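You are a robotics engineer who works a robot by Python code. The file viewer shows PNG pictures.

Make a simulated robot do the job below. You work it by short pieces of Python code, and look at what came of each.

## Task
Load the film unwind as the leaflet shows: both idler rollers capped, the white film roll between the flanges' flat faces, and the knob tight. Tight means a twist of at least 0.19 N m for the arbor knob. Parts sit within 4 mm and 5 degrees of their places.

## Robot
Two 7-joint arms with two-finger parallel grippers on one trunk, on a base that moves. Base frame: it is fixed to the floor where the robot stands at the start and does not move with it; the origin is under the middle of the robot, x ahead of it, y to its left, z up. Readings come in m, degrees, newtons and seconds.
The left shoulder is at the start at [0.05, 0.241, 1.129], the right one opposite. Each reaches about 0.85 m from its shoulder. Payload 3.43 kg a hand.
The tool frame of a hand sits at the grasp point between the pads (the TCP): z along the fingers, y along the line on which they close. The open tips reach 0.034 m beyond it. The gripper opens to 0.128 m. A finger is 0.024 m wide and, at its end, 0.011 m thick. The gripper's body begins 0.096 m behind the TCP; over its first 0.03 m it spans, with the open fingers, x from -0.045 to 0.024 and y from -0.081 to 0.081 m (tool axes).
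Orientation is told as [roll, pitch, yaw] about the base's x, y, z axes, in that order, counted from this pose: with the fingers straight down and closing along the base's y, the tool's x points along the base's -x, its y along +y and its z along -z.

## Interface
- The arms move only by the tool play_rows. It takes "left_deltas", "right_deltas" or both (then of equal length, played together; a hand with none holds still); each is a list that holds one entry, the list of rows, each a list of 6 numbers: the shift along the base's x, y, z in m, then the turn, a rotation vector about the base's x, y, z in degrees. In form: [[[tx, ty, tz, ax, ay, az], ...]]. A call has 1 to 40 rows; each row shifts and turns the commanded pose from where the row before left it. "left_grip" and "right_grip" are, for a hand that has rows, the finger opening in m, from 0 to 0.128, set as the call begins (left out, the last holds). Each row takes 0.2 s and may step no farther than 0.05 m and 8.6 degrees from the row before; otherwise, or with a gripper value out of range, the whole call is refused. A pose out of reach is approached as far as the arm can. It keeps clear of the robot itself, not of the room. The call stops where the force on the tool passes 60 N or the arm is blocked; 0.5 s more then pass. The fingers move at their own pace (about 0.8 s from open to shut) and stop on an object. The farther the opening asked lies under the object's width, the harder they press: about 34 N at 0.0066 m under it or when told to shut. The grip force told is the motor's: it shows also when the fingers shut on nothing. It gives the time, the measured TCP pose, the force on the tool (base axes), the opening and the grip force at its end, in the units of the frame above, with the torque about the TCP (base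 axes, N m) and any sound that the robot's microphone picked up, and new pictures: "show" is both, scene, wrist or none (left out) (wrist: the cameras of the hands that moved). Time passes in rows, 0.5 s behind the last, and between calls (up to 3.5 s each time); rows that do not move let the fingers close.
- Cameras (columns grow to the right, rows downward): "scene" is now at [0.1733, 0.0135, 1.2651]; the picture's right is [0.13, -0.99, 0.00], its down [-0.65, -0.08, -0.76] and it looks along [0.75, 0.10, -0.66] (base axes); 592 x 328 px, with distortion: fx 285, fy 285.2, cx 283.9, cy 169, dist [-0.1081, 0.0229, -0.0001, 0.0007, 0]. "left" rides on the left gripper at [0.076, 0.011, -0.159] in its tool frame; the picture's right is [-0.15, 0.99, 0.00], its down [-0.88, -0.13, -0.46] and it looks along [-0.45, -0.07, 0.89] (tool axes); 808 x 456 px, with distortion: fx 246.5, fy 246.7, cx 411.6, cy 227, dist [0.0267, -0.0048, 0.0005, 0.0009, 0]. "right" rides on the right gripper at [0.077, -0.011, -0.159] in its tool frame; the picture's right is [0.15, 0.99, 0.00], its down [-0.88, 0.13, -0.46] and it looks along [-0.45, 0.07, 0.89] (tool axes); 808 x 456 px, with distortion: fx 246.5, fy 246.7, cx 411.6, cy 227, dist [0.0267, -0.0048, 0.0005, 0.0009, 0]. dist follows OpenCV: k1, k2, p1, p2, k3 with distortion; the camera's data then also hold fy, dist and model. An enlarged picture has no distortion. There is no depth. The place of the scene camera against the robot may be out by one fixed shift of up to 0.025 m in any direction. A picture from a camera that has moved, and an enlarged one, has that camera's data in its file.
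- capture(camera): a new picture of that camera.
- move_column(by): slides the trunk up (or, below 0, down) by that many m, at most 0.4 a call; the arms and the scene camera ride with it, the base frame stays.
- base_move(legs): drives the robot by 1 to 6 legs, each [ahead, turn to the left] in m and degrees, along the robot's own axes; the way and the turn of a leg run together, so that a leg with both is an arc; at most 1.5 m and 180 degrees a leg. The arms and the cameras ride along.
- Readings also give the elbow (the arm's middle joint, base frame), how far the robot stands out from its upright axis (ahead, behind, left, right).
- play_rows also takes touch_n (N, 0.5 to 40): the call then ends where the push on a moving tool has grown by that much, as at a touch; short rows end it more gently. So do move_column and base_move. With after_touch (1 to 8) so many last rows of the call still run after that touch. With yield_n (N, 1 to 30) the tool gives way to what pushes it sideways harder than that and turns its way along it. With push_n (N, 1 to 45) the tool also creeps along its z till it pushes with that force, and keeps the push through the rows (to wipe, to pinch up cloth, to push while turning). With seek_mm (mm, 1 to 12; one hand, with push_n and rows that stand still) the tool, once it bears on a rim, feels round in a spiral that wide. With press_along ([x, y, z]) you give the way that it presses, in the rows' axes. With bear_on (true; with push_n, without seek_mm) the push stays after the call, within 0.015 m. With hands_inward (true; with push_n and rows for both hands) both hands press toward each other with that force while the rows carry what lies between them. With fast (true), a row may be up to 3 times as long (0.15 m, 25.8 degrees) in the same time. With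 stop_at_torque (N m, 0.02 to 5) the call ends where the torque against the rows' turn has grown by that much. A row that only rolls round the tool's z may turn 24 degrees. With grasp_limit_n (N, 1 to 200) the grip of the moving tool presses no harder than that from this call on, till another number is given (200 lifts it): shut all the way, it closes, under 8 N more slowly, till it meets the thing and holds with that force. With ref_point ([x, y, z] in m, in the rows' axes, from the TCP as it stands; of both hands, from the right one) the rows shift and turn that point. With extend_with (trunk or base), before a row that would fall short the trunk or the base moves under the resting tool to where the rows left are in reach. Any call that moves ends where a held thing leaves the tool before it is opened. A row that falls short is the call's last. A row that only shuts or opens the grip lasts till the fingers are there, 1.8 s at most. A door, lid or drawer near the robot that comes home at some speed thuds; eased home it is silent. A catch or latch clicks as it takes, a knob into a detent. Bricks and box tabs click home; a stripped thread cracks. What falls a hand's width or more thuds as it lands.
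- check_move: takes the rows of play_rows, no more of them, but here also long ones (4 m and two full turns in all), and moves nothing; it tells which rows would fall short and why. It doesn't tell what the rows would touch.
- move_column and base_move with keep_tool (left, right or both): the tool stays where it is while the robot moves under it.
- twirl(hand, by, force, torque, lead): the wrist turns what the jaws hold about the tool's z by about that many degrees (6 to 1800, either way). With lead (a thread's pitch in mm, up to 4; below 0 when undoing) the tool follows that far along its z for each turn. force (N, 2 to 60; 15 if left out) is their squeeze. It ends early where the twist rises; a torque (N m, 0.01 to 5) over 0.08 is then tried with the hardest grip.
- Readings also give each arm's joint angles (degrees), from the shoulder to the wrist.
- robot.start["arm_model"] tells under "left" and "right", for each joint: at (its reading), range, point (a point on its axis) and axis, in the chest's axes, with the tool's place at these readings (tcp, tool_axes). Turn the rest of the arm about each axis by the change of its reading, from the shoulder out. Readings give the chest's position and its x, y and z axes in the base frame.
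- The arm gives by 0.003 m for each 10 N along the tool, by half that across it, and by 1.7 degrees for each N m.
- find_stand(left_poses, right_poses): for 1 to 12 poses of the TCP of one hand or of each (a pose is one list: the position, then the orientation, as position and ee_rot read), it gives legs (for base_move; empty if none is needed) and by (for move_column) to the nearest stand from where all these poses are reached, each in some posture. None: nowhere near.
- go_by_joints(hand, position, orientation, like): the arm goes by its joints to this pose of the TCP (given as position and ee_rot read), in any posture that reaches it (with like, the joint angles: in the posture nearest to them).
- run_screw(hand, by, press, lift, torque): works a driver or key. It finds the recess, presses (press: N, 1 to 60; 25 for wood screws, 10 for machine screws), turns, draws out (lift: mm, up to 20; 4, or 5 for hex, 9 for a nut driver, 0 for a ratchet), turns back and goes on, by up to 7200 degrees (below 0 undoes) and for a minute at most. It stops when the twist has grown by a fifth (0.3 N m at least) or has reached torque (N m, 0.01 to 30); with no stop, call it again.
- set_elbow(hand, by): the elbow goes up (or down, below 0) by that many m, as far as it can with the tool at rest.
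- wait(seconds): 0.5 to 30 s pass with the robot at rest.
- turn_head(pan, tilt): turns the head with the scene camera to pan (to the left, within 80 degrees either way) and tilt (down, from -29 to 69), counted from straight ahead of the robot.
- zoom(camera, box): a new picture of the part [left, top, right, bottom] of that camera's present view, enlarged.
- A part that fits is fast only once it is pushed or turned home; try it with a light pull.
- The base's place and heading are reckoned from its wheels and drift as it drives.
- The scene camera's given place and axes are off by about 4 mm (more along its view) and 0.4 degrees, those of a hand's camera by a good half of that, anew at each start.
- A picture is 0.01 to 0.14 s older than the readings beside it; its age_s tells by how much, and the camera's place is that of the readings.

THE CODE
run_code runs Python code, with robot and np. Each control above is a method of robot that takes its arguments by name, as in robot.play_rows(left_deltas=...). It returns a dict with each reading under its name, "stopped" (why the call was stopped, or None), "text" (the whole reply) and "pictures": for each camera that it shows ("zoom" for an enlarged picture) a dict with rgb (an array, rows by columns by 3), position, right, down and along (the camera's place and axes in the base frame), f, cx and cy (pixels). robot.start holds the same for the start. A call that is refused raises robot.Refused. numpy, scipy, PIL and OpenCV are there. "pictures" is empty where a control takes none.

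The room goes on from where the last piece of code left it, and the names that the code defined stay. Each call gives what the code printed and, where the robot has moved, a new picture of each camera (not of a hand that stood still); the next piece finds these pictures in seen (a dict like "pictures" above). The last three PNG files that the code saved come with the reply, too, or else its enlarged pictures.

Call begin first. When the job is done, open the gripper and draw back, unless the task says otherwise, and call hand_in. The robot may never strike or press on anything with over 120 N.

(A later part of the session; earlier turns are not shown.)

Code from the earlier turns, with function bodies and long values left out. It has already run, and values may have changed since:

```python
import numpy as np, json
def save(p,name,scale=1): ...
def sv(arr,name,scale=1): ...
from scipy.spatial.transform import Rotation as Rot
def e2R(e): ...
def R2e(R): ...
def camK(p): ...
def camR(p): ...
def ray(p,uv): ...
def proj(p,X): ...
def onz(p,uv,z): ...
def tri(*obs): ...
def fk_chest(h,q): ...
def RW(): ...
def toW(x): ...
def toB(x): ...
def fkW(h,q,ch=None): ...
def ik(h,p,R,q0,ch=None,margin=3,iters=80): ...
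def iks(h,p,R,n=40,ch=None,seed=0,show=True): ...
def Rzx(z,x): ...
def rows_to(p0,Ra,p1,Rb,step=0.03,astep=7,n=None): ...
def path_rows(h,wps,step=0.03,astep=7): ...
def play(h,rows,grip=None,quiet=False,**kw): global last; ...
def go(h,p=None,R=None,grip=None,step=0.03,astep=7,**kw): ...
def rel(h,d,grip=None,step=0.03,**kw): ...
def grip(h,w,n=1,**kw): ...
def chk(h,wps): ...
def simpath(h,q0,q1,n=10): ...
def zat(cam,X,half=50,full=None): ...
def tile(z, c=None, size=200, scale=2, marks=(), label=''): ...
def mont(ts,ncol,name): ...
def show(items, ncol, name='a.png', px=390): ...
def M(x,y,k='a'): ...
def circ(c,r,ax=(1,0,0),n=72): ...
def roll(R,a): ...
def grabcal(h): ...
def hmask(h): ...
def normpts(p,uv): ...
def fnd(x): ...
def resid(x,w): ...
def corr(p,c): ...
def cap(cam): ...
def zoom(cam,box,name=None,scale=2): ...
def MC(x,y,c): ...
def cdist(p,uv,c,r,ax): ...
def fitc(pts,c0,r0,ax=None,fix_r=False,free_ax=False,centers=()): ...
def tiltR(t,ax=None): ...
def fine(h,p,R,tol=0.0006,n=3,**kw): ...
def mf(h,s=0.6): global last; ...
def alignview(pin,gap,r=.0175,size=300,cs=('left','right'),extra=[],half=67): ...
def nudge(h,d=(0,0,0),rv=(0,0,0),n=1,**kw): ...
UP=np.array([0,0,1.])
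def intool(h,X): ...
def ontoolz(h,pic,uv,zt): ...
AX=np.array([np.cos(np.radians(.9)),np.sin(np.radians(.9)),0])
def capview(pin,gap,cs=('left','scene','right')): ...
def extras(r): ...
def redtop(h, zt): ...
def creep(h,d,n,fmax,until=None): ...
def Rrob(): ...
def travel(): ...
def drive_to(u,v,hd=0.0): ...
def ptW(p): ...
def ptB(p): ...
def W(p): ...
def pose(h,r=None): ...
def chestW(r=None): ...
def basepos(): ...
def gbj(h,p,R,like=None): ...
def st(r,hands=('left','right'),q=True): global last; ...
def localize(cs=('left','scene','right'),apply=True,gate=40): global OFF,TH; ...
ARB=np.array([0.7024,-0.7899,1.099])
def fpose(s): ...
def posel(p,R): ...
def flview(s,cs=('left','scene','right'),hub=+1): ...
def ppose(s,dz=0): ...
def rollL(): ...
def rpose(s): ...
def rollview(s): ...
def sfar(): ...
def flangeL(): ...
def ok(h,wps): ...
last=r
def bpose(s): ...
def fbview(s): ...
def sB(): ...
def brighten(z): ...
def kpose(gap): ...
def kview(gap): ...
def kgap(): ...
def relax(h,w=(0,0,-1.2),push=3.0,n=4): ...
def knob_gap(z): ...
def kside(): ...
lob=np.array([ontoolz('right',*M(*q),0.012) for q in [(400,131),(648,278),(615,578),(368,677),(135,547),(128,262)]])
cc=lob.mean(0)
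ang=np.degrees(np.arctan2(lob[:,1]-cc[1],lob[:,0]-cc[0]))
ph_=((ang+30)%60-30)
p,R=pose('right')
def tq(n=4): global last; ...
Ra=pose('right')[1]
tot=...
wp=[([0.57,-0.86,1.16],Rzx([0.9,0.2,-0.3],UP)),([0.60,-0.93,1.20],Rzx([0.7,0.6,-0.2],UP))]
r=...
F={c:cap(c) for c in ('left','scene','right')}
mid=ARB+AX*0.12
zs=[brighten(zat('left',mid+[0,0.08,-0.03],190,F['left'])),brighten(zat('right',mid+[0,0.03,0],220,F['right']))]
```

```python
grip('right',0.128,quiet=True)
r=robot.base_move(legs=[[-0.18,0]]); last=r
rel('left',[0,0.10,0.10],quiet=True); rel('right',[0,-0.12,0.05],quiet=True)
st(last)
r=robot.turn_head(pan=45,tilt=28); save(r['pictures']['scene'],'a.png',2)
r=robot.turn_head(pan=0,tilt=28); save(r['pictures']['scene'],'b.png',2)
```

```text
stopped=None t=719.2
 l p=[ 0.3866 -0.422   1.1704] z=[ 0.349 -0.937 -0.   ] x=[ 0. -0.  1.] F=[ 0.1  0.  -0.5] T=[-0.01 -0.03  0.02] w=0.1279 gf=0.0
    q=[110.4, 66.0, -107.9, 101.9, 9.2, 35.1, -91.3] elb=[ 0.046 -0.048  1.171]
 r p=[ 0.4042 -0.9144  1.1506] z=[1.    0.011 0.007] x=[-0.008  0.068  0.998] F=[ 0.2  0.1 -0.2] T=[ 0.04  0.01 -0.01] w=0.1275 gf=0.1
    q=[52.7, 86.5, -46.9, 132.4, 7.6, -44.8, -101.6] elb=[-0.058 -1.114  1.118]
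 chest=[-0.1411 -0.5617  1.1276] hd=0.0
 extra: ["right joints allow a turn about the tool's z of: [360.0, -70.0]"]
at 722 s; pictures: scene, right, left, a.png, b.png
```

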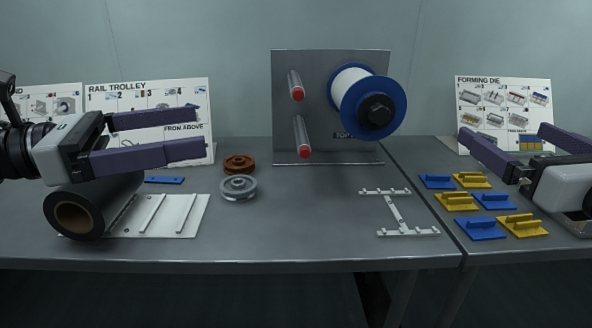

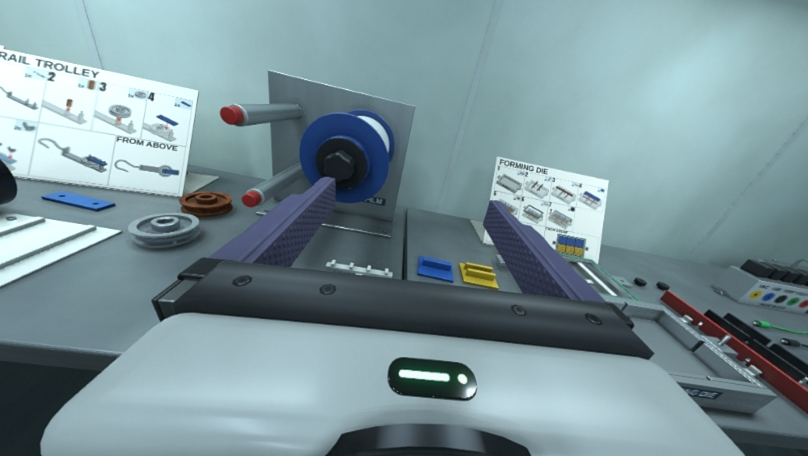

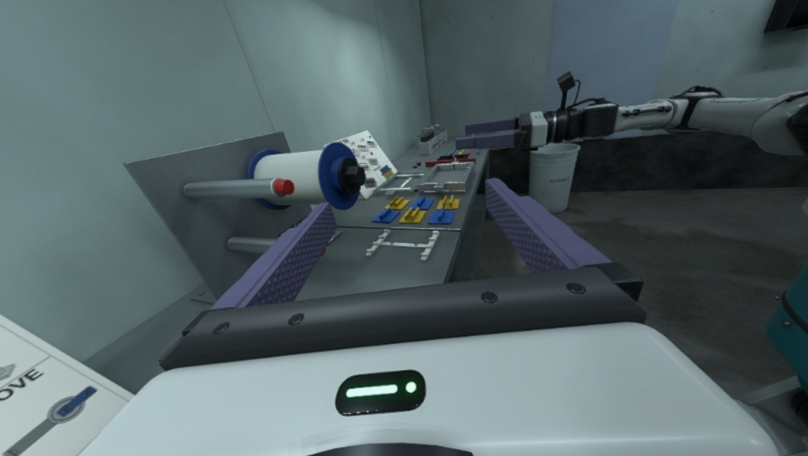

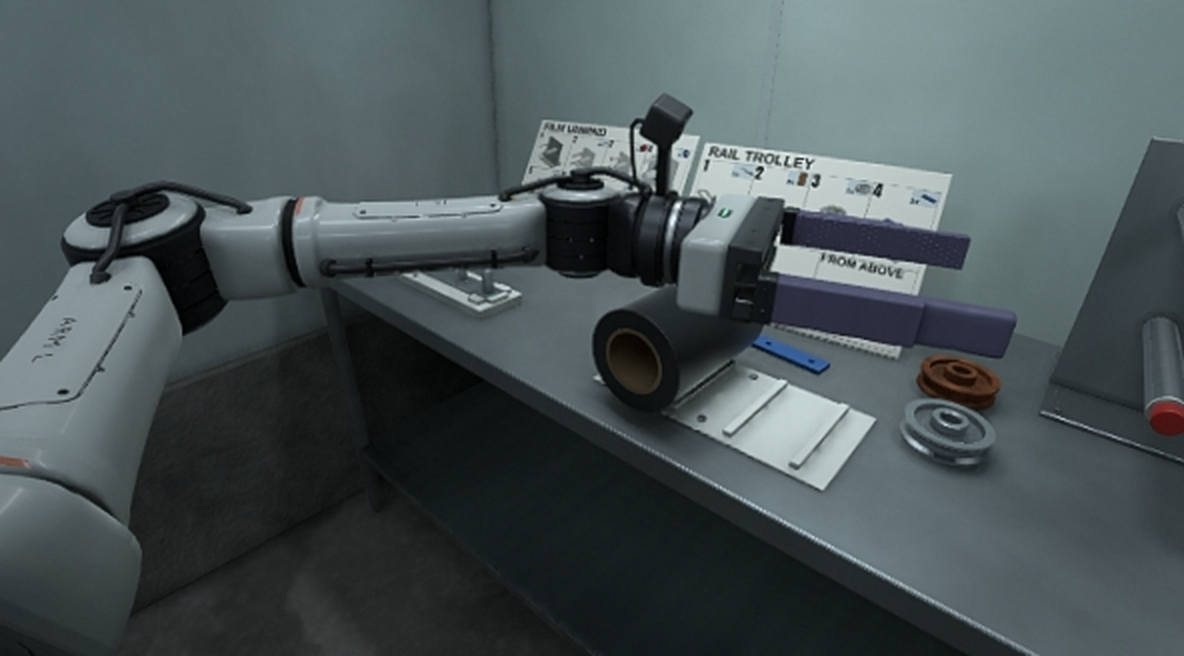

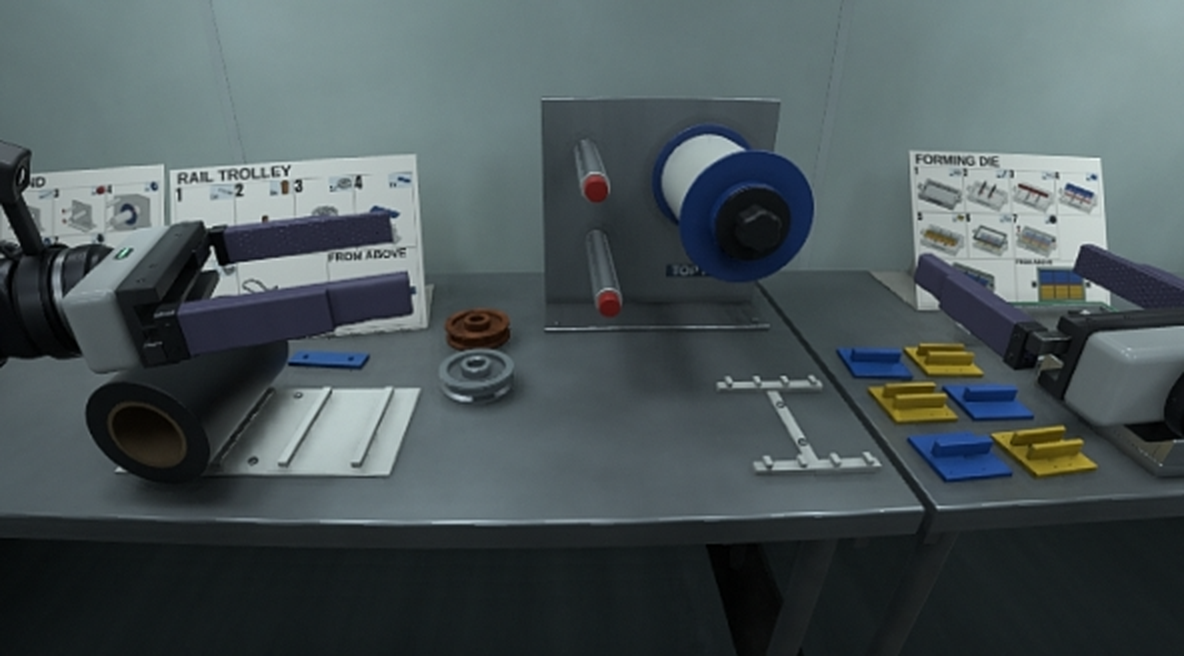

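Request:
hand_in()

```text
Handed in.
```

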